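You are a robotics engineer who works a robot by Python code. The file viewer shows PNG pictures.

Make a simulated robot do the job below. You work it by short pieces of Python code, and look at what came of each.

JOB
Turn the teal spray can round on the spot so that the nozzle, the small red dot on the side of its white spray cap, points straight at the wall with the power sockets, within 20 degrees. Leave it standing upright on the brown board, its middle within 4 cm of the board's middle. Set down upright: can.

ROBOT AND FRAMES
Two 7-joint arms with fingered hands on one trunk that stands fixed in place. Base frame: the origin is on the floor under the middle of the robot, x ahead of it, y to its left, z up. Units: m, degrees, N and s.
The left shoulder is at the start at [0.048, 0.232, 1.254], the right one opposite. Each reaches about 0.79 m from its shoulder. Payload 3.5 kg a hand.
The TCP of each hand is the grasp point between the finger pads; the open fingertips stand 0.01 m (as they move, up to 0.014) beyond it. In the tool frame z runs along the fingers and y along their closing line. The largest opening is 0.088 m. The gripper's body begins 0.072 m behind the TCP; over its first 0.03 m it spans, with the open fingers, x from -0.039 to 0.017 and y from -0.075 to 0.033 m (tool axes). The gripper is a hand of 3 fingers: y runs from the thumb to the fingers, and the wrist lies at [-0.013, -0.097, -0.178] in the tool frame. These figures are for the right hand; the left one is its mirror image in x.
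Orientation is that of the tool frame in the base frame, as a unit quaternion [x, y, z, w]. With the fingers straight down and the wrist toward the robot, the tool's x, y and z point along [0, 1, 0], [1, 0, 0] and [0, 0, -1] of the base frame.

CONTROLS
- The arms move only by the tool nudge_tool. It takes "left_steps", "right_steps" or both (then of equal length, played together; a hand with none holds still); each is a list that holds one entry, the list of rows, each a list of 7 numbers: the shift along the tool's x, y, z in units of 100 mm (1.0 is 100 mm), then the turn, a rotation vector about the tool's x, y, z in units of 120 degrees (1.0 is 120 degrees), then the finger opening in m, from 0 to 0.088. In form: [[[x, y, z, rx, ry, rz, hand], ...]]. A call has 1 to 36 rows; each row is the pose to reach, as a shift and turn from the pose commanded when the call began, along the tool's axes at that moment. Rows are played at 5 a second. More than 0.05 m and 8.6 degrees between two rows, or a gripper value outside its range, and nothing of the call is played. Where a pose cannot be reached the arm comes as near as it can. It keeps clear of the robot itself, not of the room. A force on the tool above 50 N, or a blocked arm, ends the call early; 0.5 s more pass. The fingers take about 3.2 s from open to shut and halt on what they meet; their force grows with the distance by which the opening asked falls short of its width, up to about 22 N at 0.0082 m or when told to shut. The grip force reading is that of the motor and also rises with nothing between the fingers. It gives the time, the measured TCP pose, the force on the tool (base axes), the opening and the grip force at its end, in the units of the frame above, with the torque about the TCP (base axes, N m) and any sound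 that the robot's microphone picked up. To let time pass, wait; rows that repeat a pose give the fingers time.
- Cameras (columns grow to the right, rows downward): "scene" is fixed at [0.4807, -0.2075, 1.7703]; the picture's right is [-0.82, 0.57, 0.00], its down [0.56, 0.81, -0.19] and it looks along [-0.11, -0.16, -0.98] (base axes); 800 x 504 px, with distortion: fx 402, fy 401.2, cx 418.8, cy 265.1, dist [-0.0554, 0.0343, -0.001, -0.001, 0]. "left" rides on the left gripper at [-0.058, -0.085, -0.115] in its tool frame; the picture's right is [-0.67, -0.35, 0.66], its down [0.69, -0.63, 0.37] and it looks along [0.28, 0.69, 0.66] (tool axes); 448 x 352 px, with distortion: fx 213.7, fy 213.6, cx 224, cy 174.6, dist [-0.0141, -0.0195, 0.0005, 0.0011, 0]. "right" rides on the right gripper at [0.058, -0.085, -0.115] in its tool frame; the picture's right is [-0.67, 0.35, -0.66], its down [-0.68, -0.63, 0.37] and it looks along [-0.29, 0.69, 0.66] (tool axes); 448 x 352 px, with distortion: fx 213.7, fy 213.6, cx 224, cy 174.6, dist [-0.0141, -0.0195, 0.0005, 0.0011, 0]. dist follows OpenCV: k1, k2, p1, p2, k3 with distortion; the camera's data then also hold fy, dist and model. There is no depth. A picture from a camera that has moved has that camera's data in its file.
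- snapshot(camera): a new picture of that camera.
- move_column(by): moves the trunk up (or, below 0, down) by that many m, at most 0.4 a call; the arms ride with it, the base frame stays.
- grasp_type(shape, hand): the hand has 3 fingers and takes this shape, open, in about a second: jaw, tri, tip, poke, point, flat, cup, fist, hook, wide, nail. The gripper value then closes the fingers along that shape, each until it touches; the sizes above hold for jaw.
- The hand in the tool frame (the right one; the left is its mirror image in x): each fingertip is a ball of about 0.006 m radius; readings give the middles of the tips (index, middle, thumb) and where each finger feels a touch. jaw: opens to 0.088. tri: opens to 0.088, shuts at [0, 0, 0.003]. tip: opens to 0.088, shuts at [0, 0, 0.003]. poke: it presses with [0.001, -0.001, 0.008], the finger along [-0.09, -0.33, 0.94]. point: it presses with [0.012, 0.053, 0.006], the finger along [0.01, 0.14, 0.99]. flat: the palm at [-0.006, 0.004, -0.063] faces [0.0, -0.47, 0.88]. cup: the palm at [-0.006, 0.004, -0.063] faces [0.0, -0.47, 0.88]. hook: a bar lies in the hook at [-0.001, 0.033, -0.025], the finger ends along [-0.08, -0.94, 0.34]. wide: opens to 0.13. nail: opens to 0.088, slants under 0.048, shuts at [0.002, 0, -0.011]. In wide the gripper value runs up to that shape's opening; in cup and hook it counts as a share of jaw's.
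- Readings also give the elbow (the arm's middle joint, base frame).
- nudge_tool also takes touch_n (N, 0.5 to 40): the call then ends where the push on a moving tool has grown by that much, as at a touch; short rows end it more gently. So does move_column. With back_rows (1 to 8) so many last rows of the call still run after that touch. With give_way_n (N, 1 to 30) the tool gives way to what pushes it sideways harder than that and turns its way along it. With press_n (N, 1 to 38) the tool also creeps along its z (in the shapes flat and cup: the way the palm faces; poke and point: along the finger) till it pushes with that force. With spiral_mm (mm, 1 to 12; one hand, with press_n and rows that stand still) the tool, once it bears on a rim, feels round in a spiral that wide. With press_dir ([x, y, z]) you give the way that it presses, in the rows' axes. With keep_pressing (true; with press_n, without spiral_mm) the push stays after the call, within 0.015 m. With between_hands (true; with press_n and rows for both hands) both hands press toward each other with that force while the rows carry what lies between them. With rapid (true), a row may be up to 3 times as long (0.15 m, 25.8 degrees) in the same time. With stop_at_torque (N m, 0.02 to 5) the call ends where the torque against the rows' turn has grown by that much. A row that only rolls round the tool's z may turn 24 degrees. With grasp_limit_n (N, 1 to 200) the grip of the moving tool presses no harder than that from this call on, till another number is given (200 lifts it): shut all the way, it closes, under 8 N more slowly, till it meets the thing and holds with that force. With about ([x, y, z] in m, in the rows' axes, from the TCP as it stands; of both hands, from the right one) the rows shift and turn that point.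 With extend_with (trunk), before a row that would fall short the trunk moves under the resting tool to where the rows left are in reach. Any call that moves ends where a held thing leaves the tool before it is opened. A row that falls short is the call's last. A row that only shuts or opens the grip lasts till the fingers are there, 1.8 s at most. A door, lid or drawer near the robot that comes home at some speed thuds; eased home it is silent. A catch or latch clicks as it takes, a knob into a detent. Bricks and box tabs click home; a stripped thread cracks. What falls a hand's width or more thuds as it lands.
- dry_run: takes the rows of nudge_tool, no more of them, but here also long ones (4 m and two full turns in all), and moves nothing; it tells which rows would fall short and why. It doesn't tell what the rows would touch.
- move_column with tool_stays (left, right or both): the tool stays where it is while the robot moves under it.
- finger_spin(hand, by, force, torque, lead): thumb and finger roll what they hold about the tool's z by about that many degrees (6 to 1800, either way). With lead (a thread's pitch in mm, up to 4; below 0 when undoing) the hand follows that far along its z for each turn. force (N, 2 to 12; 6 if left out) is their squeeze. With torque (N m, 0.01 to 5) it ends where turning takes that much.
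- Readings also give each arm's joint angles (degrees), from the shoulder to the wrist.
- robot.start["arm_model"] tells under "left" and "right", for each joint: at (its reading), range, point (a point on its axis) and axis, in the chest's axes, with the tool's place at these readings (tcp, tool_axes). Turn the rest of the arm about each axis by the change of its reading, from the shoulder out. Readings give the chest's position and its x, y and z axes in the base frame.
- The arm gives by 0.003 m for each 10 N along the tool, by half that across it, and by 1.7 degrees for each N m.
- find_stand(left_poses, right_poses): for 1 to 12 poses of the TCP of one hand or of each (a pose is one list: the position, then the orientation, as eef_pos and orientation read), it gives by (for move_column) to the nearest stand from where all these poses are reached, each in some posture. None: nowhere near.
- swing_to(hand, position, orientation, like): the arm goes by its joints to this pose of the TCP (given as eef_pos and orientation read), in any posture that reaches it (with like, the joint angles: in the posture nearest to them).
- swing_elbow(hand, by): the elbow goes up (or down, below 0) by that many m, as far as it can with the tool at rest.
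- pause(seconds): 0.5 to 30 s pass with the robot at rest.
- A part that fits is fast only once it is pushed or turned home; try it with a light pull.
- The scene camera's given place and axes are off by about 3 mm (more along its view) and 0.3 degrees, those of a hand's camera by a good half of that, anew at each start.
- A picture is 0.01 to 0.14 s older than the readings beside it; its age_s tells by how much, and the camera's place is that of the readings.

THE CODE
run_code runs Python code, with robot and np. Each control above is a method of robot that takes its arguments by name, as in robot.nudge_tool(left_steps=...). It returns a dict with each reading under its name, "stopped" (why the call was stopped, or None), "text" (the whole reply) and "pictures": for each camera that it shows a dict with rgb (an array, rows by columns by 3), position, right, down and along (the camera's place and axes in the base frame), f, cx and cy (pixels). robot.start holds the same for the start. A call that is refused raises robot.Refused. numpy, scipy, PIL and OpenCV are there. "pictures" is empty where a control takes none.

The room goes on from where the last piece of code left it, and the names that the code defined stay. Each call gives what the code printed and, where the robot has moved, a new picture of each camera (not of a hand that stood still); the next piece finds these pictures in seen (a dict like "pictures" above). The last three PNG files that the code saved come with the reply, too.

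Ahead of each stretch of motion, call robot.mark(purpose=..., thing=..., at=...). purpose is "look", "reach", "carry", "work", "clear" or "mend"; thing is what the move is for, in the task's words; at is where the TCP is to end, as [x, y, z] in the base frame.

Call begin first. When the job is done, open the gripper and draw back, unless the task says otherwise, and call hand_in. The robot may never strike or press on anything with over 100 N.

Request:
begin()

```text
The code runs in /workdir/runs/start0.
clock: 0.0
left_eef_pos: [0.5582, -0.0528, 1.0932]
left_orientation: [0.708, 0.706, 0.0, -0.002]
left_force: [0.2, 0.5, -0.8]
left_wrist_torque: [0.0, -0.01, 0.01]
left_grip_width: 0.0875
left_grip_force: 0.0
left_shape: jaw
left_fingertips: [[-0.0045, 0.0487, 0.002], [0.0099, 0.0498, 0.0034], [-0.0002, -0.0494, 0.0017]]
left_joint angles: [120.7, 22.6, -110.1, 77.9, -110.6, 64.0, -112.0]
left_elbow: [0.322, 0.1922, 1.3796]
right_eef_pos: [0.3082, -0.4324, 1.0619]
right_orientation: [0.707, 0.708, 0.0, -0.001]
right_force: [0.1, 0.8, -0.2]
right_wrist_torque: [0.02, 0.02, 0.01]
right_grip_width: 0.0878
right_grip_force: 0.1
right_shape: jaw
right_fingertips: [[0.0056, 0.0488, 0.0015], [-0.0093, 0.0501, 0.0031], [-0.0006, -0.0494, 0.0012]]
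right_joint angles: [13.7, 145.5, -48.9, 137.0, 9.1, -2.2, 118.1]
right_elbow: [0.0247, -0.4296, 1.4628]
trunk travel left (down, up): [-0.304, 0.151]
chest position: [-0.0093, -0.002, 1.2287]
chest axes: [[0.998, 0.0003, -0.064], [-0.0002, 1.0, 0.0016], [0.064, -0.0016, 0.998]]
at 0 s; pictures: scene, right, left
```

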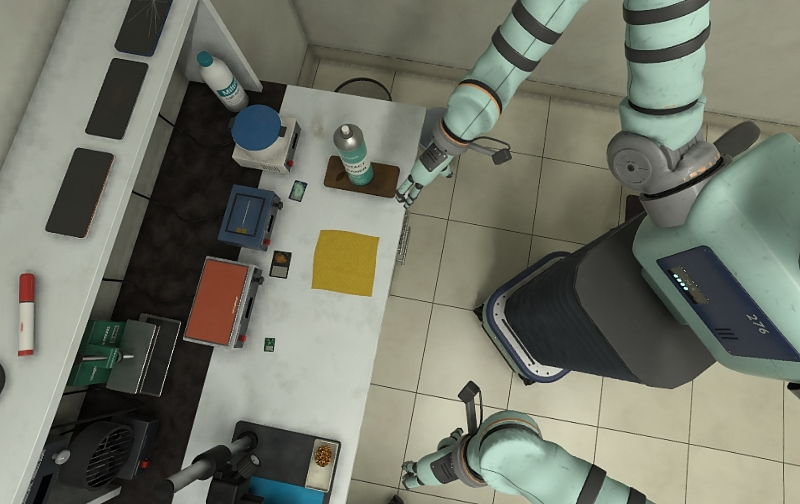

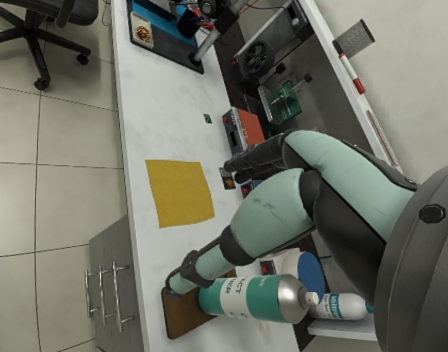

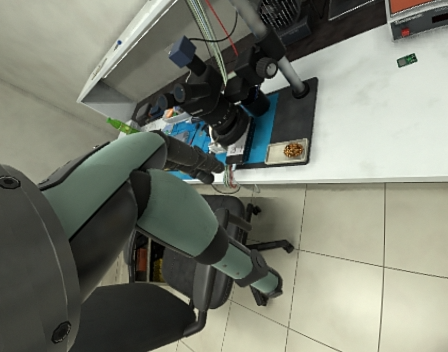

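```python
import cv2, json
from PIL import Image
S=robot.start
print(S.keys())
for k,p in S['pictures'].items():
    print(k,{a:b for a,b in p.items() if a!='rgb'})
print(S['arm_model'])
def crop(p,x0,y0,x1,y1,s,name):
    im=p['rgb'] if isinstance(p,dict) else p
    c=cv2.resize(np.ascontiguousarray(im[y0:y1,x0:x1]),None,fx=s,fy=s,interpolation=cv2.INTER_CUBIC)
    Image.fromarray(c).save(name)
P=S['pictures']
crop(P['scene'],300,100,440,220,8,'a.png')
crop(P['right'],140,230,380,352,5,'b.png')
crop(P['scene'],0,0,800,504,2,'c.png')
```

```text
dict_keys(['stopped', 'text', 'clock', 'left_eef_pos', 'left_orientation', 'left_force', 'left_wrist_torque', 'left_grip_width', 'left_grip_force', 'left_shape', 'left_fingertips', 'left_joint angles', 'left_elbow', 'right_eef_pos', 'right_orientation', 'right_force', 'right_wrist_torque', 'right_grip_width', 'right_grip_force', 'right_shape', 'right_fingertips', 'right_joint angles', 'right_elbow', 'trunk travel left (down, up)', 'chest position', 'chest axes', 'pictures', 'arm_model'])
scene {'position': array([ 0.4807, -0.2075,  1.7703]), 'right': array([-0.8245,  0.5658,  0.    ]), 'down': array([ 0.5553,  0.8091, -0.1923]), 'along': array([-0.1088, -0.1585, -0.9813]), 'f': 402.0, 'cx': 418.8, 'cy': 265.1, 'fy': 401.2, 'dist': array([-0.0554,  0.0343, -0.001 , -0.001 ,  0.    ]), 'model': 'radial', 'age_s': 0.064}
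right {'position': array([ 0.2237, -0.3755,  1.1762]), 'right': array([ 0.3503, -0.671 ,  0.6535]), 'down': array([-0.6306, -0.6849, -0.3651]), 'along': array([ 0.6926, -0.2842, -0.663 ]), 'f': 213.7, 'cx': 224.0, 'cy': 174.6, 'fy': 213.6, 'dist': array([-0.0141, -0.0195,  0.0005,  0.0011,  0.    ]), 'model': 'radial', 'age_s': 0.046}
left {'position': array([ 0.4733, -0.1111,  1.2075]), 'right': array([-0.349 , -0.6689, -0.6564]), 'down': array([-0.63 ,  0.686, -0.364]), 'along': array([ 0.6938,  0.2866, -0.6607]), 'f': 213.7, 'cx': 224.0, 'cy': 174.6, 'fy': 213.6, 'dist': array([-0.0141, -0.0195,  0.0005,  0.0011,  0.    ]), 'model': 'radial', 'age_s': 0.039}
{'left': {'at': [120.71, 22.64, -110.13, 77.89, -110.65, 64.02, -111.96], 'range': [[-66.0, 170.0], [-23.0, 147.0], [-147.0, 147.0], [2.0, 144.0], [-164.0, 164.0], [-164.0, 164.0], [-172.0, 172.0]], 'point': [[0.0375, 0.175, 0.0008], [0.0546, 0.2336, 0.0295], [0.1318, 0.2283, 0.0761], [0.3193, 0.1922, 0.1699], [0.381, 0.121, 0.1515], [0.464, -0.0372, 0.0749], [0.4999, -0.0373, 0.0332]], 'axis': [[0.0005, -0.9558, -0.294], [-0.5124, -0.2527, 0.8207], [-0.8548, 0.0588, -0.5156], [0.4528, 0.5697, -0.6859], [-0.427, 0.8139, 0.394], [0.2824, 0.3259, 0.9023], [-0.6524, 0.0017, 0.7579]], 'slides': [False, False, False, False, False, False, False], 'tcp': [0.5722, -0.0502, -0.0962], 'tool_axes': [[0.0, 1.0, -0.0023], [0.9979, 0.0002, 0.0649], [0.0649, -0.0023, -0.9979]]}, 'right': {'at': [13.73, 145.47, -48.89, 137.02, 9.1, -2.17, 118.14], 'range': [[-66.0, 170.0], [-23.0, 147.0], [-147.0, 147.0], [2.0, 144.0], [-164.0, 164.0], [-164.0, 164.0], [-172.0, 172.0]], 'point': [[0.0375, -0.171, 0.0014], [0.0422, -0.2382, 0.002], [0.0288, -0.2898, 0.075], [0.0199, -0.4265, 0.2377], [0.092, -0.4472, 0.1779], [0.2165, -0.4416, 0.0287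], [0.2524, -0.4416, -0.013]], 'axis': [[-0.0007, -0.9549, 0.2971], [-0.971, -0.0704, -0.2285], [-0.1487, -0.5707, 0.8076], [0.6084, 0.591, 0.5297], [0.6403, 0.0288, -0.7676], [0.9047, 0.4093, 0.1184], [0.6521, -0.0002, -0.7581]], 'slides': [False, False, False, False, False, False, False], 'tcp': [0.3247, -0.429, -0.1425], 'tool_axes': [[-0.0009, 1.0, -0.001], [0.9979, 0.001, 0.0646], [0.0646, -0.001, -0.9979]]}}
at 0 s; pictures: a.png, b.png, c.png
```

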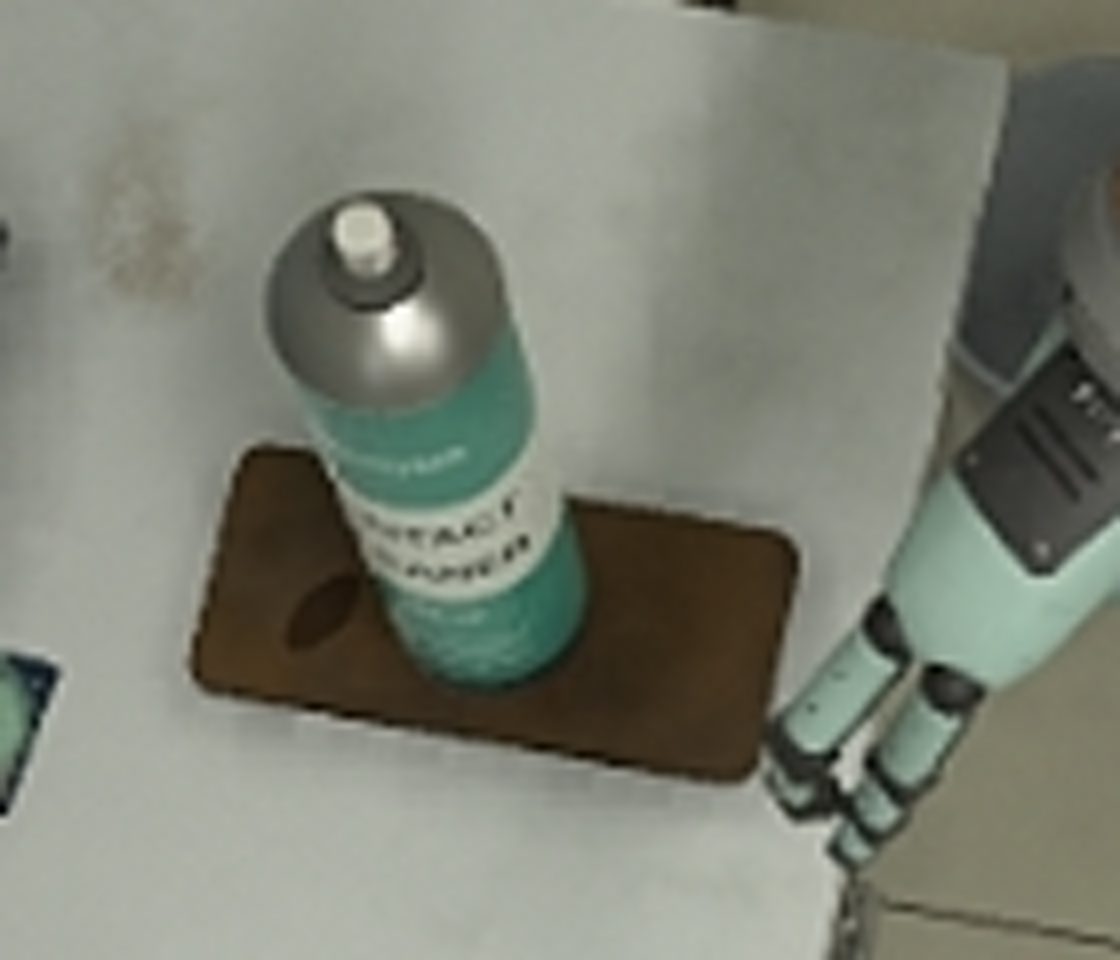

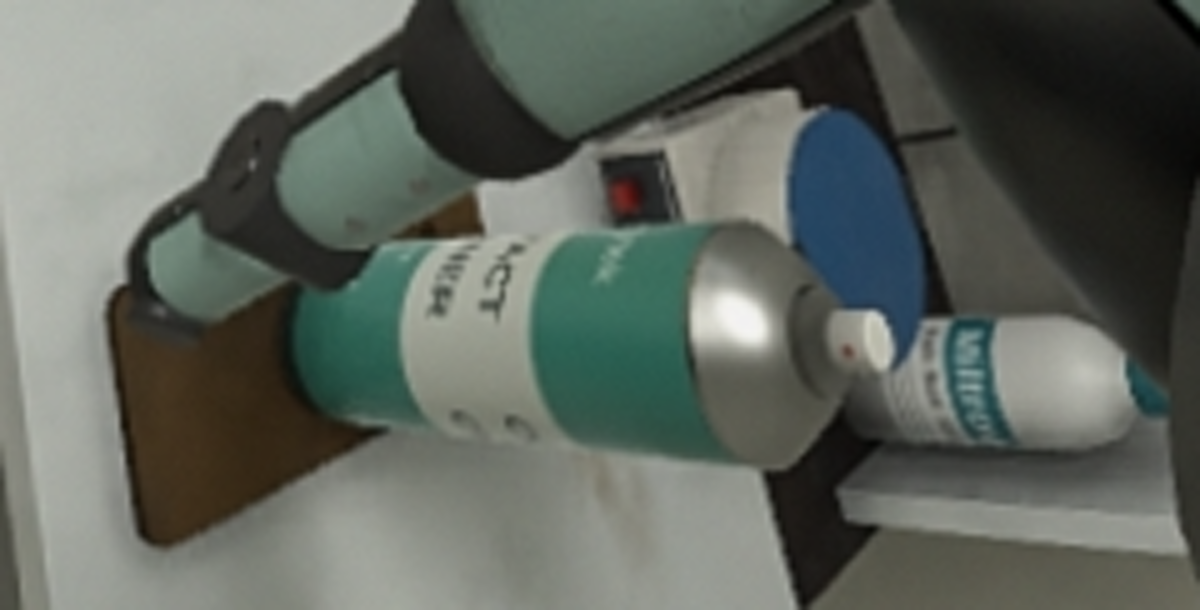

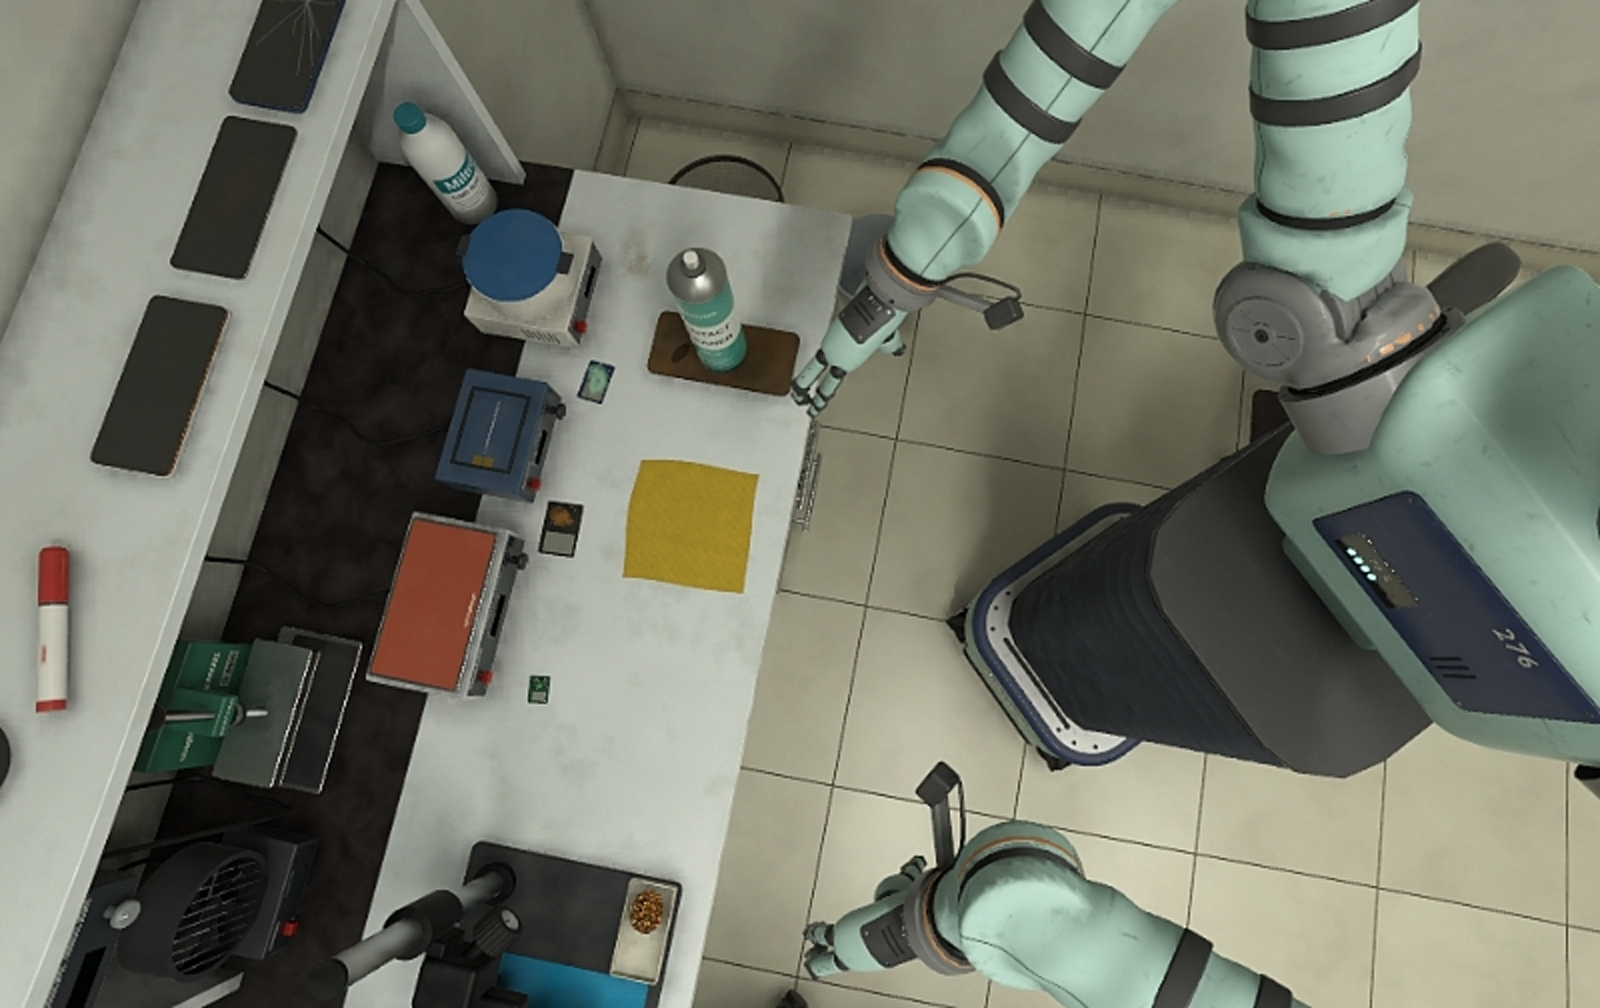

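```python
crop(P['right'],200,0,448,200,5,'a.png')
crop(P['left'],40,0,340,200,5,'b.png')
crop(P['right'],295,283,330,313,28,'c.png')
```

```text
at 0 s; pictures: a.png, b.png, c.png
```

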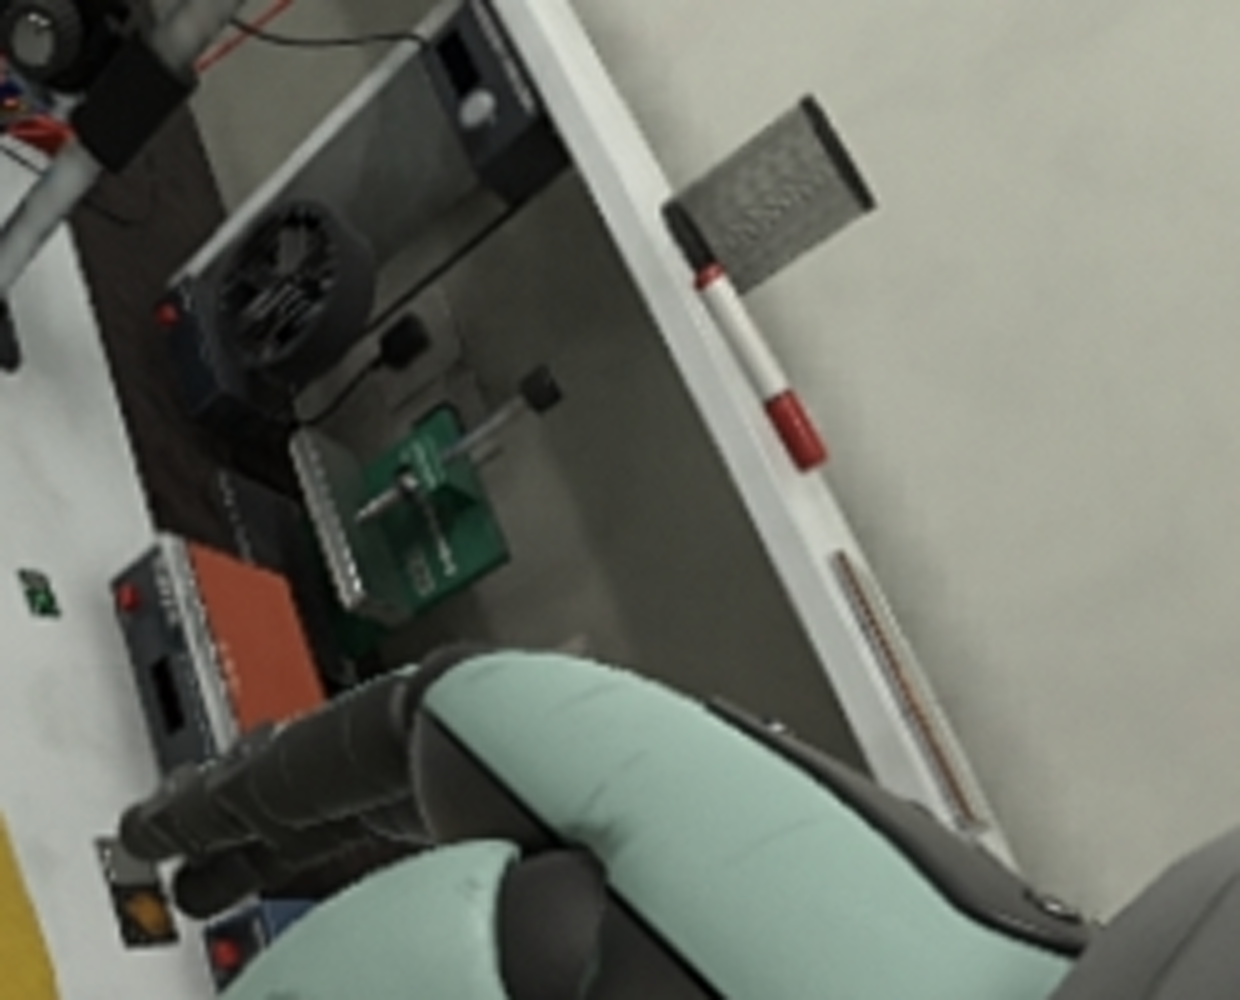

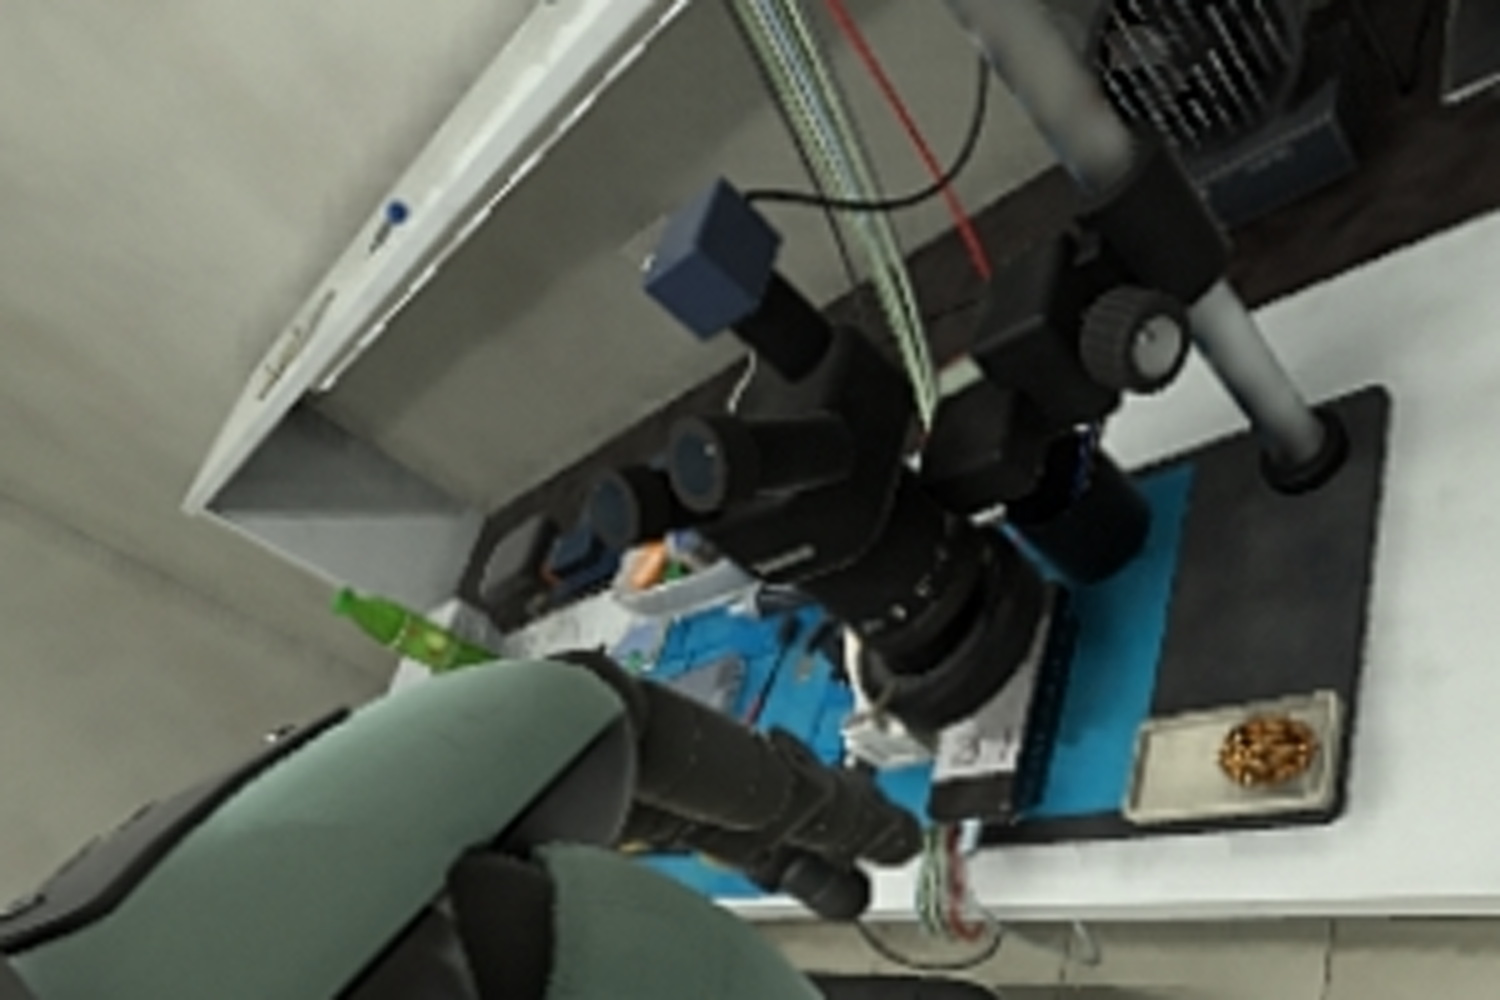

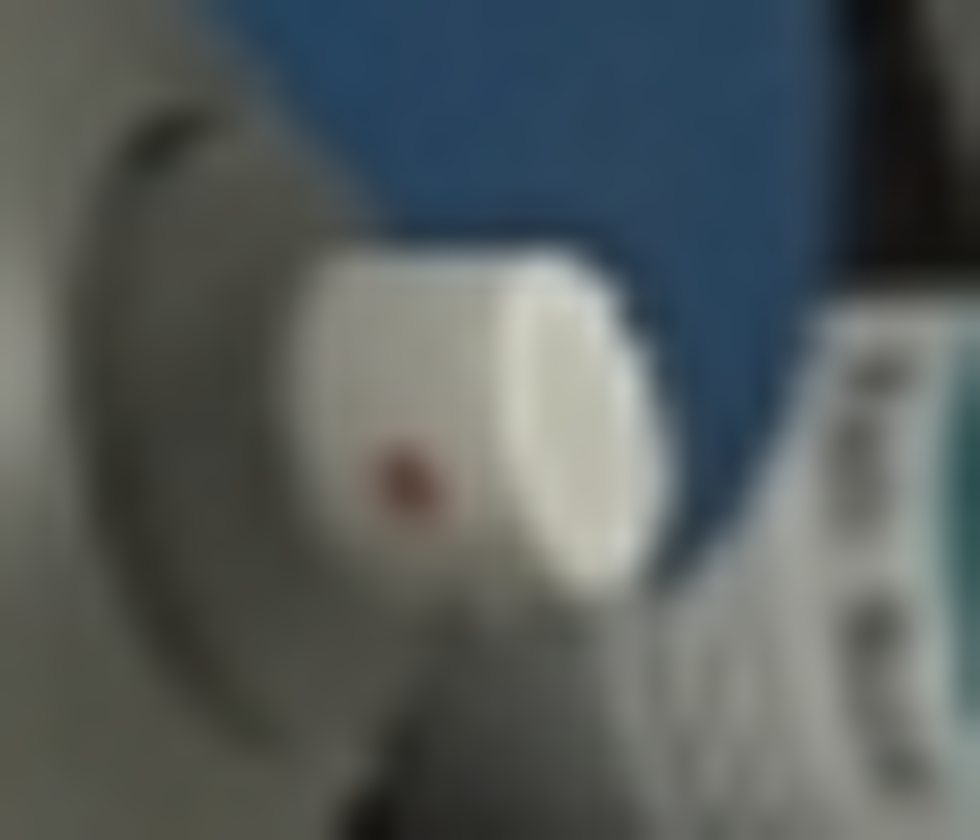

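```python
from scipy.spatial.transform import Rotation as R, Slerp
def Kof(p): return np.array([[p['f'],0,p['cx']],[0,p['fy'],p['cy']],[0,0,1.]])
def Rof(p):
    M=np.array([p['right'],p['down'],p['along']],float); u,s,vt=np.linalg.svd(M); return u@vt
def ray(p,uv):
    n=cv2.undistortPoints(np.array([[uv]],float),Kof(p),np.array(p['dist'],float))[0,0]
    d=Rof(p).T@np.array([n[0],n[1],1]); return np.array(p['position']),d/np.linalg.norm(d)
def proj(p,X):
    X=np.atleast_2d(X).astype(float); Xc=(X-p['position'])@Rof(p).T
    return cv2.projectPoints(Xc,np.zeros(3),np.zeros(3),Kof(p),np.array(p['dist'],float))[0][:,0]
def onz(p,uv,z):
    o,d=ray(p,uv); return o+d*(z-o[2])/d[2]
def tri(obs):
    A=np.zeros((3,3));b=np.zeros(3);rs=[ray(p,uv) for p,uv in obs]
    for o,d in rs:
        M=np.eye(3)-np.outer(d,d);A+=M;b+=M@o
    X=np.linalg.solve(A,b); return X,[round(float(np.linalg.norm(np.cross(X-o,d))),4) for o,d in rs]
def un(x0,y0,s,u,v): return (x0+(u+.5)/s-.5,y0+(v+.5)/s-.5)
sc,rt=P['scene'],P['right']
np.set_printoptions(precision=4,suppress=True)
print('cap top',tri([(sc,un(300,100,8,361,229)),(rt,un(295,283,28,585,425))]))
print('board corner near-right',tri([(sc,un(300,100,8,797,540)),(rt,un(140,230,5,150,545))]))
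print('board corner near-left',tri([(sc,un(300,100,8,748,778)),(rt,un(140,230,5,113,298))]))
for a,b in [((379,237),(160,228)),((372,296),(145.5,159.5)),((312,288),(200,163)),((320,230),(214,217))]:
    print('cloth',tri([(sc,a),(rt,b)]))
```

```text
cap top (array([ 0.3598, -0.6577,  1.0059]), [0.0021, 0.0021])
board corner near-right (array([ 0.2622, -0.618 ,  0.7631]), [0.004, 0.004])
board corner near-left (array([ 0.3214, -0.5583,  0.7631]), [0.0024, 0.0024])
cloth (array([ 0.4118, -0.4887,  0.7601]), [0.0019, 0.0019])
cloth (array([ 0.5109, -0.3707,  0.762 ]), [0.0008, 0.0008])
cloth (array([ 0.6266, -0.4761,  0.7562]), [0.0001, 0.0001])
cloth (array([ 0.5294, -0.5942,  0.7514]), [0.0029, 0.0029])
at 0 s; pictures: none, as the robot has not moved
```

```python
zt=0.758
e=[onz(sc,(u/2,v/2),zt) for u,v in [(851,216),(778,590),(741,768),(693,1000)]]
print(np.array(e)); d=e[-1]-e[0]; print('edge dir',np.degrees(np.arctan2(d[1],d[0])))
e=[onz(sc,(u/2,v/2),zt) for u,v in [(378,164),(228,640)]]
print(np.array(e)); d=e[-1]-e[0]; print('wall dir',np.degrees(np.arctan2(d[1],d[0])))
bc=np.array([onz(sc,un(300,100,8,u,v),0.766) for u,v in [(243,438),(806,528),(752,790),(184,685)]])
print(bc,bc.mean(0))
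def overlay(p,rings,box,s,name,pts=()):
    x0,y0,x1,y1=box
    c=cv2.resize(np.ascontiguousarray(p['rgb'][y0:y1,x0:x1]),None,fx=s,fy=s,interpolation=cv2.INTER_CUBIC)
    t=np.linspace(0,2*np.pi,48)
    for (x,y,z,r) in rings:
        uv=proj(p,np.c_[x+r*np.cos(t),y+r*np.sin(t),z+0*t]); uv=(uv-[x0,y0]+.5)*s-.5
        for q in uv: cv2.circle(c,(int(q[0]),int(q[1])),1,(255,0,255),-1)
    for X in pts:
        q=(proj(p,X)[0]-[x0,y0]+.5)*s-.5; cv2.circle(c,(int(q[0]),int(q[1])),4,(255,255,0),1)
    Image.fromarray(c).save(name)
cx,cy=0.3598,-0.6577
rings=[(cx,cy,0.766,0.033),(cx,cy,0.962,0.033),(cx,cy,1.0059,0.0075)]
overlay(sc,rings,(300,100,440,220),8,'a.png'); overlay(rt,rings,(140,230,380,352),5,'b.png')
```

```text
[[ 0.0988 -0.7306  0.758 ]
 [ 0.4744 -0.35    0.758 ]
 [ 0.633  -0.1935  0.758 ]
 [ 0.825  -0.0038  0.758 ]]
edge dir 45.01810803184208
[[ 0.6089 -1.1871  0.758 ]
 [ 1.0895 -0.6918  0.758 ]]
wall dir 45.85948461760743
[[ 0.3944 -0.7581  0.766 ]
 [ 0.2559 -0.6226  0.766 ]
 [ 0.3225 -0.5555  0.766 ]
 [ 0.4576 -0.6935  0.766 ]] [ 0.3576 -0.6574  0.766 ]
at 0 s; pictures: a.png, b.png
```

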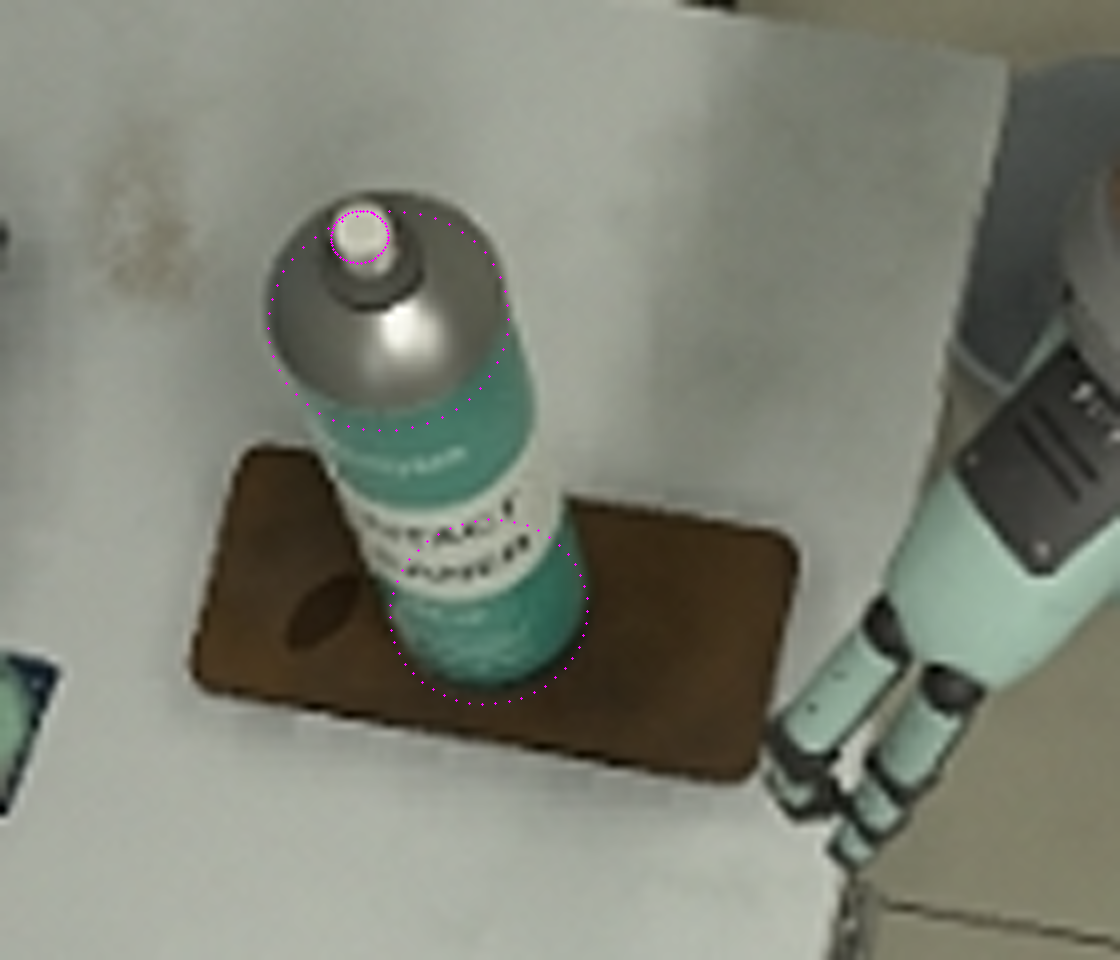

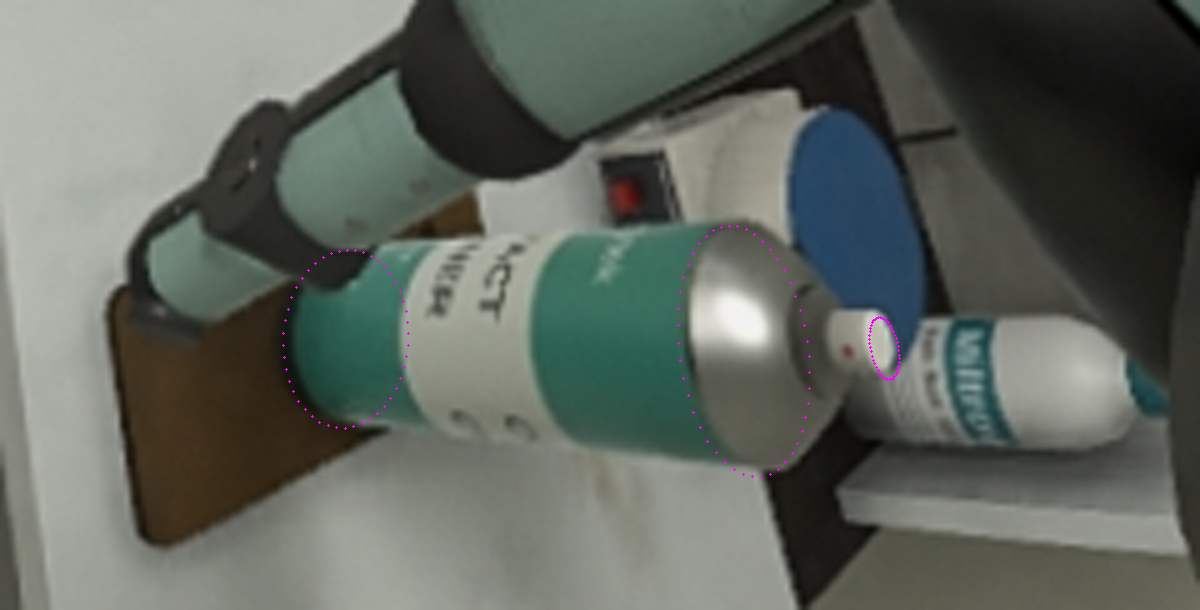

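```python
def nozzle(p,top_uv,dot_uv,ztop,r=0.0075):
    c=onz(p,top_uv,ztop); o,d=ray(p,dot_uv)
    a=d[:2]@d[:2]; b=2*d[:2]@(o[:2]-c[:2]); cc=(o[:2]-c[:2])@(o[:2]-c[:2])-r*r
    t=(-b-np.sqrt(max(b*b-4*a*cc,0)))/2/a; X=o+t*d
    return c,X,np.degrees(np.arctan2(X[1]-c[1],X[0]-c[0]))
print(nozzle(rt,un(295,283,28,585,425),un(295,283,28,408,483),1.004))
print('side wall',onz(sc,(320,58),0),onz(sc,(600,102),0))
print('shelf marker',tri([(sc,(27,275)),(rt,un(200,0,5,812,465))]))
def Rdown(yaw):
    a=np.radians(yaw); y=np.array([np.cos(a),np.sin(a),0]); z=np.array([0,0,-1.]); return R.from_matrix(np.c_[np.cross(y,z),y,z])
def rows_from(p0,R0,poses):
    out=[]
    for p,Rr,g in poses:
        s=R0.inv().apply(np.array(p)-p0)/0.1; rv=np.degrees((R0.inv()*Rr).as_rotvec())/120
        out.append([*map(float,s),*map(float,rv),float(g)])
    return out
p0=np.array(S['right_eef_pos']);R0=R.from_quat(S['right_orientation'])
C=np.array([0.361,-0.660])
for y0 in [0,20,35,50,65]:
    poses=[([*C,1.04],Rdown(y0),0.088),([*C,0.952],Rdown(y0),0.088)]+[([*C,0.958],Rdown(y0-k),0.088) for k in range(10,181,10) if y0-k>-179]
    r=robot.dry_run(right_steps=[rows_from(p0,R0,poses)])
    print(y0,r['text'])
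# finger outlines in the tool's y-z plane
ys=np.arange(-0.08,0.08,0.0002); zs=np.arange(-0.12,0.02,0.0002)
Y,Z=np.meshgrid(ys,zs); X=np.c_[0*Y.ravel()+0.002,Y.ravel(),Z.ravel()]
uv=proj(rt,p0+R0.apply(X)).reshape(*Y.shape,2).astype(np.float32)
im=cv2.remap(rt['rgb'],uv[...,0],uv[...,1],cv2.INTER_CUBIC)
f=lambda y,z:(int((y+0.08)/0.0002),int((z+0.12)/0.0002))
prof=[(-.033,.02),(-.033,-.011),(-.013,-.036),(-.0075,-.038),(-.0075,-.052),(.0075,-.052),(.0075,-.038),(.013,-.036),(.033,-.011),(.033,.02)]
cv2.polylines(im,[np.array([f(*q) for q in prof])],False,(255,0,255),1)
Image.fromarray(im).save('a.png')
```

```text
(array([ 0.362 , -0.6579,  1.004 ]), array([ 0.3566, -0.6527,  0.9981]), np.float64(136.10397420151614))
side wall [ 0.0908 -1.6591 -0.    ] [-0.9249 -0.665   0.    ]
shelf marker (array([ 0.9594, -0.6661,  1.1185]), [0.003, 0.003])
0 right hand would fall short: row 5, 6, 7, 8, 9, 10, 11, 12, 13, 14, 15, 16, 17, 18, 19 (row 5: joint 7 at its end (1 is at the shoulder); short by 0.0 m and 10.0 degrees; another posture of the arm reaches the last pose; with extend_with the robot looks for a place from which the rows are in reach)
right fingertips at the last pose, as now bent (base frame): [[0.312, -0.672, 0.958], [0.309, -0.659, 0.957], [0.409, -0.65, 0.959]]
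20 right hand would fall short: row 7, 8, 9, 10, 11, 12, 13, 14, 15, 16, 17, 18, 19, 20 (row 7: joint 7 at its end (1 is at the shoulder); short by 0.001 m and 10.0 degrees; another posture of the arm reaches the last pose; with extend_with the robot looks for a place from which the rows are in reach)
right fingertips at the last pose, as now bent (base frame): [[0.315, -0.68, 0.958], [0.31, -0.668, 0.957], [0.407, -0.642, 0.959]]
35 right hand would fall short: row 8, 9, 10, 11, 12, 13, 14, 15, 16, 17, 18, 19, 20 (row 8: joint 7 at its end (1 is at the shoulder); short by 0.001 m and 5.0 degrees; another posture of the arm reaches the last pose; with extend_with the robot looks for a place from which the rows are in reach)
right fingertips at the last pose, as now bent (base frame): [[0.322, -0.691, 0.958], [0.314, -0.68, 0.957], [0.401, -0.63, 0.959]]
50 right hand would fall short: row 10, 11, 12, 13, 14, 15, 16, 17, 18, 19, 20 (row 10: joint 7 at its end (1 is at the shoulder); short by 0.0 m and 10.0 degrees; another posture of the arm reaches the last pose; with extend_with the robot looks for a place from which the rows are in reach)
right fingertips at the last pose, as now bent (base frame): [[0.332, -0.7, 0.958], [0.321, -0.692, 0.957], [0.392, -0.621, 0.959]]
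65 right hand would fall short: row 2, 13, 14, 15, 16, 17, 18, 19, 20 (row 2: the arm is stretched; short by 0.034 m and 0.0 degrees; another posture of the arm reaches the last pose; with extend_with the robot looks for a place from which the rows are in reach)
right fingertips at the last pose, as now bent (base frame): [[0.344, -0.706, 0.958], [0.33, -0.701, 0.957], [0.381, -0.614, 0.959]]
at 0 s; pictures: scene, a.png
```

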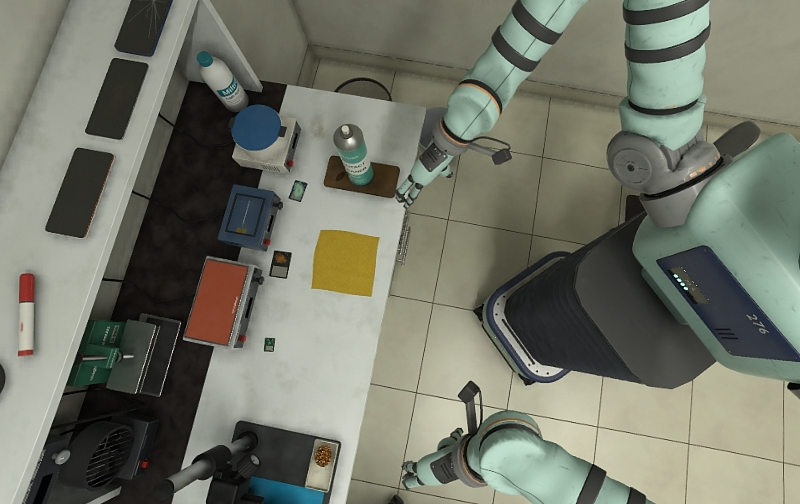

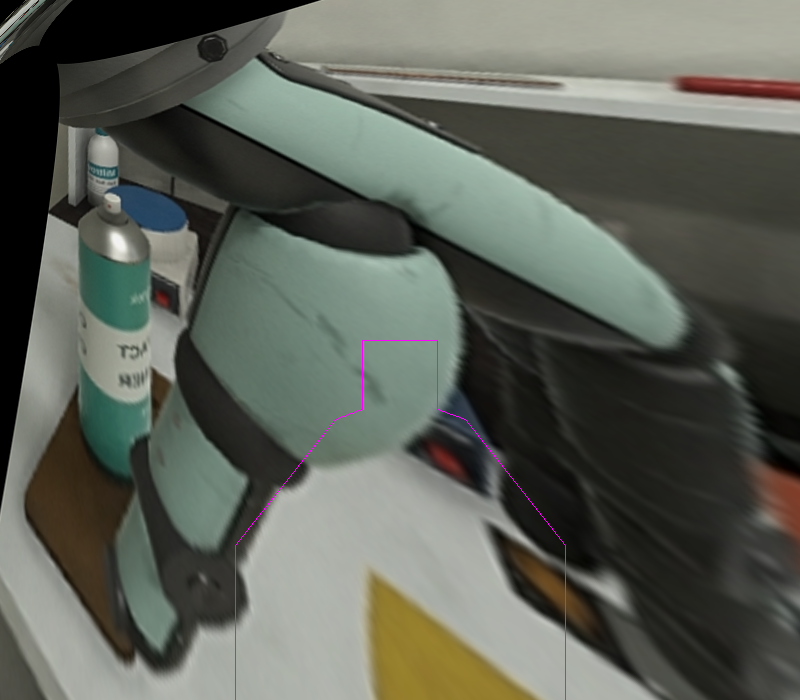

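```python
from scipy.optimize import least_squares
AM=S['arm_model']['right']; q0=np.array(AM['at']); lim=np.array(AM['range'])
chP=np.array(S['chest position']); chR=np.array(S['chest axes']).T
def fk(q,allp=False):
    Rm=np.eye(3);t=np.zeros(3);pts=[]
    for i in range(7):
        a=np.array(AM['axis'][i]);a/=np.linalg.norm(a);p=np.array(AM['point'][i])
        pts.append(chP+chR@(Rm@p+t))
        Ri=R.from_rotvec(a*np.radians(q[i]-q0[i])).as_matrix()
        t=t+Rm@(p-Ri@p);Rm=Rm@Ri
    X=chP+chR@(Rm@np.array(AM['tcp'])+t); Q=R.from_matrix(chR@Rm@np.array(AM['tool_axes']).T)
    return (X,Q,pts) if allp else (X,Q)
print(fk(q0)[0],fk(q0)[1].as_quat(),fk(q0,True)[2][3])
def ik(X,Q,qs,w=2e-4):
    def f(q):
        a,b=fk(q); return np.r_[(a-X)*10,(b*Q.inv()).as_rotvec(),w*(q-qs)]
    r=least_squares(f,np.clip(qs,lim[:,0]+.1,lim[:,1]-.1),bounds=(lim[:,0],lim[:,1])); return r.x,np.linalg.norm(r.fun[:6])
np.set_printoptions(precision=3,suppress=True,linewidth=160)
for seed in ([30,110,-50,80,90,30,28],[30,110,-50,80,90,-30,28],[40,70,-30,80,60,50,28],[40,70,-30,80,60,-50,28]):
    qn,e=ik(np.r_[C,0.96],Rdown(-60),np.array(seed,float)); print('neutral',qn.round(),round(e,4),fk(qn,True)[2][3])
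    for sg in (1,-1):
        q=qn
        for k in range(10,91,10):
            q,e=ik(np.r_[C,0.96],Rdown(-60+sg*k),q)
            if k%30==0: print('   ',-60+sg*k,q.round(),round(e,4),fk(q,True)[2][3])
```

```text
[ 0.3057 -0.4307  1.065 ] [ 0.7067  0.7075  0.0004 -0.    ] [ 0.0259 -0.4289  1.464 ]
neutral [ 25. 106. -57.  94.  72. -48. 100.] 0.0007 [ 0.068 -0.533  1.297]
    -30 [ 22. 109. -61.  89.  92. -19.  43.] 0.0006 [ 0.059 -0.531  1.309]
    0 [  6. 105. -43.  76. 164. -32. -48.] 0.0004 [ 0.058 -0.536  1.284]
    30 [ 11.  91. -31.  54. 164. -71. -62.] 0.0001 [ 0.076 -0.54   1.222]
    -90 [ 33.  98. -56.  90.  84. -81. 131.] 0.0001 [ 0.093 -0.535  1.266]
    -120 [  42.   89.  -59.   77.  100. -107.  158.] 0.0001 [ 0.132 -0.528  1.236]
    -150 [  78.   80. -112.   57.  131. -105.  172.] 0.0007 [ 0.204 -0.494  1.265]
neutral [ 22. 106. -54.  94.  72. -49. 100.] 0.0005 [ 0.067 -0.533  1.296]
    -30 [ 19. 109. -58.  89.  92. -19.  43.] 0.0006 [ 0.059 -0.531  1.309]
    0 [  6. 105. -43.  75. 164. -32. -48.] 0.0003 [ 0.058 -0.536  1.284]
    30 [ 11.  91. -31.  54. 164. -71. -62.] 0.0001 [ 0.076 -0.54   1.222]
    -90 [ 30.  98. -53.  90.  83. -81. 131.] 0.0001 [ 0.091 -0.535  1.263]
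    -120 [  40.   89.  -56.   77.  100. -108.  158.] 0.0001 [ 0.13  -0.528  1.232]
    -150 [  78.   80. -112.   57.  131. -105.  172.] 0.0007 [ 0.204 -0.494  1.265]
neutral [ 20. 106. -52.  94.  72. -49. 100.] 0.0006 [ 0.066 -0.533  1.295]
    -30 [ 17. 109. -56.  89.  92. -19.  43.] 0.0006 [ 0.059 -0.531  1.308]
    0 [  3. 104. -40.  75. 163. -32. -47.] 0.0002 [ 0.057 -0.536  1.283]
    30 [ 11.  91. -31.  54. 164. -71. -62.] 0.0001 [ 0.076 -0.54   1.222]
    -90 [ 29.  98. -51.  90.  83. -82. 130.] 0.0001 [ 0.09  -0.536  1.261]
    -120 [  39.   88.  -54.   77.   99. -109.  158.] 0.0001 [ 0.129 -0.528  1.23 ]
    -150 [  78.   80. -112.   57.  131. -105.  172.] 0.0007 [ 0.204 -0.494  1.265]
neutral [ 14. 106. -45.  94.  73. -50. 100.] 0.0004 [ 0.064 -0.534  1.292]
    -30 [ 11. 109. -49.  89.  92. -19.  43.] 0.0006 [ 0.058 -0.531  1.308]
    0 [ -5. 103. -29.  75. 157. -33. -43.] 0.0002 [ 0.051 -0.538  1.276]
    30 [  9.  90. -26.  54. 161. -72. -60.] 0.0001 [ 0.073 -0.54   1.216]
    -90 [ 24.  97. -45.  89.  83. -84. 130.] 0.0001 [ 0.087 -0.537  1.255]
    -120 [  36.   87.  -49.   77.   98. -111.  158.] 0.0001 [ 0.127 -0.529  1.222]
    -150 [  78.   80. -112.   57.  131. -105.  172.] 0.0007 [ 0.204 -0.494  1.265]
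at 0 s; pictures: none, as the robot has not moved
```

```python
def ik2(X,Q,qs,ez):
    def f(q):
        a,b,pts=fk(q,True); return np.r_[(a-X)*10,(b*Q.inv()).as_rotvec(),(pts[3][2]-ez)*.5]
    r=least_squares(f,qs); return r.x,np.linalg.norm(r.fun[:6])
for ez in [1.38,1.30,1.22,1.15,1.08]:
    qn,e=ik2(np.r_[C,0.965],Rdown(-60),np.array([25,106,-57,94,72,-48,100.]),ez); out=[(-60,qn,e)]
    for sg in (1,-1):
        q=qn
        for k in range(10,121,10):
            q,e=ik2(np.r_[C,0.965],Rdown(-60+sg*k),q,ez)
            if k%20==0: out.append((-60+sg*k,q,e))
    print('elbow z',ez)
    for y,q,e in sorted(out,key=lambda a:-a[0]): print('   ',y,q.round(),round(e,3),fk(q,True)[2][3],'' if np.all((q>lim[:,0])&(q<lim[:,1])) else 'LIM')
```

```text
elbow z 1.38
    60 [  70.   78. -150.   27. -118. -105.  265.] 0.03 [ 0.19  -0.503  1.231] LIM
    40 [  86.   83. -166.   47. -118.  -83.  262.] 0.009 [ 0.182 -0.504  1.281] LIM
    20 [ 101.   84. -180.   62. -115.  -63.  261.] 0.004 [ 0.176 -0.499  1.319] LIM
    0 [ 113.   83. -191.   74. -107.  -44.  258.] 0.002 [ 0.175 -0.49   1.347] LIM
    -20 [ 120.   80. -196.   84.  -92.  -28.  251.] 0.0 [ 0.181 -0.479  1.366] LIM
    -40 [ 123.   77. -197.   90.  -57.  -15.  229.] 0.0 [ 0.192 -0.467  1.378] LIM
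    -60 [ 125.   79. -190.   92.   47.  -15.  140.] 0.0 [ 0.184 -0.47   1.38 ] LIM
    -80 [ 120.   69. -190.   91.   83.  -21.  134.] 0.0 [ 0.226 -0.442  1.379] LIM
    -100 [ 116.   66. -186.   85.  114.  -35.  129.] 0.0 [ 0.242 -0.434  1.368] LIM
    -120 [ 111.   65. -181.   76.  137.  -51.  134.] 0.001 [ 0.255 -0.431  1.35 ] LIM
    -140 [ 104.   64. -175.   64.  155.  -70.  144.] 0.003 [ 0.263 -0.434  1.323] LIM
    -160 [  95.   64. -168.   48.  172.  -90.  158.] 0.008 [ 0.266 -0.442  1.286] LIM
    -180 [  82.   63. -159.   29.  190. -112.  177.] 0.027 [ 0.262 -0.45   1.236] LIM
elbow z 1.3
    60 [  67.   77. -146.   24.  243. -108.  -93.] 0.02 [ 0.189 -0.503  1.221] LIM
    40 [  85.   82. -165.   46.  242.  -84.  -97.] 0.002 [ 0.182 -0.505  1.278] LIM
    20 [  84.   99. -136.   63.  204.  -54.  -83.] 0.0 [ 0.115 -0.525  1.3  ] LIM
    0 [ 42. 107. -84.  77. 173. -31. -56.] 0.0 [ 0.069 -0.532  1.3  ] LIM
    -20 [-19. 107. -18.  84. 121. -20.   5.] 0.0 [ 0.05  -0.533  1.3  ] 
    -40 [-19. 107. -15.  90.  79. -31.  68.] 0.0 [ 0.05  -0.533  1.3  ] 
    -60 [ 24. 107. -56.  94.  73. -49. 100.] 0.0 [ 0.066 -0.532  1.3  ] 
    -80 [ 64. 103. -95.  93.  79. -65. 122.] 0.0 [ 0.094 -0.529  1.3  ] 
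    -100 [  80.   97. -111.   87.   91.  -78.  140.] 0.0 [ 0.128 -0.522  1.3  ] 
    -120 [  87.   90. -121.   77.  108.  -87.  153.] 0.0 [ 0.166 -0.508  1.3  ] 
    -140 [  93.   80. -137.   64.  130.  -90.  161.] 0.0 [ 0.21  -0.485  1.3  ] 
    -160 [  94.   63. -168.   48.  173.  -91.  158.] 0.001 [ 0.266 -0.442  1.284] LIM
    -180 [  80.   62. -157.   26.  192. -115.  178.] 0.016 [ 0.261 -0.45   1.228] LIM
elbow z 1.22
    60 [  62.   76. -138.   18.  241. -112.  -88.] 0.007 [ 0.188 -0.503  1.205] LIM
    40 [ 24.  90. -45.  46. 171. -83. -69.] 0.0 [ 0.1   -0.535  1.22 ] LIM
    20 [ -3.  90. -13.  62. 152. -62. -50.] 0.0 [ 0.051 -0.542  1.22 ] 
    0 [-18.  89.   4.  74. 127. -47. -21.] 0.0 [ 0.02  -0.542  1.22 ] 
    -20 [-24.  88.  11.  84.  97. -44.  20.] 0.0 [ 0.006 -0.542  1.22 ] 
    -40 [-23.  88.   9.  90.  77. -53.  60.] 0.0 [ 0.01  -0.542  1.22 ] 
    -60 [-14.  89.   2.  92.  71. -69.  92.] 0.0 [ 0.028 -0.543  1.22 ] 
    -80 [ -0.  90. -12.  91.  76. -86. 117.] 0.0 [ 0.056 -0.541  1.22 ] 
    -100 [  18.   90.  -29.   86.   86. -101.  139.] 0.0 [ 0.09  -0.537  1.22 ] 
    -120 [  34.   87.  -45.   77.   98. -113.  159.] 0.0 [ 0.125 -0.529  1.22 ] 
    -140 [  47.   83.  -59.   65.  112. -123.  176.] 0.0 [ 0.159 -0.517  1.22 ] LIM
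    -160 [  58.   78.  -74.   48.  128. -128.  188.] 0.0 [ 0.196 -0.5    1.22 ] LIM
    -180 [  77.   61. -153.   20.  193. -120.  179.] 0.002 [ 0.26  -0.45   1.213] LIM
elbow z 1.15
    60 [  44.   63.   54.   18.   82. -140.  -62.] 0.008 [ 0.186 -0.497  1.168] 
    40 [  13.   73.    9.   46.  134. -103.  -50.] 0.0 [ 0.095 -0.526  1.15 ] 
    20 [ -2.  74.  15.  62. 125. -81. -34.] 0.0 [ 0.045 -0.532  1.15 ] 
    0 [-12.  73.  20.  75. 109. -67. -11.] 0.0 [ 0.013 -0.532  1.15 ] 
    -20 [-16.  73.  21.  84.  89. -62.  21.] 0.0 [-0.001 -0.531  1.15 ] 
    -40 [-15.  73.  19.  90.  73. -69.  55.] 0.0 [ 0.002 -0.532  1.15 ] 
    -60 [-10.  74.  13.  92.  67. -83.  85.] 0.0 [ 0.019 -0.532  1.15 ] 
    -80 [  -2.   75.    5.   91.   70. -100.  112.] 0.0 [ 0.047 -0.532  1.15 ] 
    -100 [   9.   75.   -4.   85.   78. -117.  136.] 0.0 [ 0.08  -0.529  1.15 ] 
    -120 [  20.   73.  -12.   76.   89. -133.  160.] 0.0 [ 0.115 -0.521  1.15 ] 
    -140 [  30.   70.  -17.   64.  102. -148.  184.] 0.0 [ 0.151 -0.509  1.15 ] LIM
    -160 [  39.   65.  -18.   47.  114. -164.  207.] 0.0 [ 0.189 -0.49   1.15 ] LIM
    -180 [  56.   50.   39.   21.   38. -158.  196.] 0.004 [ 0.255 -0.444  1.163] LIM
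elbow z 1.08
    60 [  41.   61.   54.   24.   88. -143.  -58.] 0.018 [ 0.184 -0.495  1.155] 
    40 [  31.   52.   59.   47.   93. -141.  -36.] 0.001 [ 0.165 -0.48   1.096] 
    20 [  10.   56.   40.   63.  104. -108.  -24.] 0.0 [ 0.084 -0.499  1.08 ] 
    0 [ -1.  58.  35.  75.  95. -89.  -6.] 0.0 [ 0.04  -0.504  1.08 ] 
    -20 [ -6.  58.  33.  85.  81. -82.  20.] 0.0 [ 0.02  -0.504  1.08 ] 
    -40 [ -6.  58.  29.  91.  68. -85.  48.] 0.0 [ 0.018 -0.504  1.08 ] 
    -60 [ -3.  59.  24.  93.  61. -97.  77.] 0.0 [ 0.032 -0.504  1.08 ] 
    -80 [   3.   59.   19.   91.   60. -112.  103.] 0.0 [ 0.059 -0.503  1.08 ] 
    -100 [  11.   58.   14.   85.   64. -130.  129.] 0.0 [ 0.093 -0.497  1.08 ] 
    -120 [  20.   56.   12.   76.   72. -149.  155.] 0.0 [ 0.131 -0.486  1.08 ] 
    -140 [  30.   49.   18.   64.   86. -180.  190.] 0.001 [ 0.178 -0.46   1.077] LIM
    -160 [  45.   41.   42.   48.   38. -165.  178.] 0.001 [ 0.24  -0.422  1.094] LIM
    -180 [  54.   49.   39.   25.   44. -164.  201.] 0.015 [ 0.252 -0.442  1.152] LIM
at 0 s; pictures: none, as the robot has not moved
```

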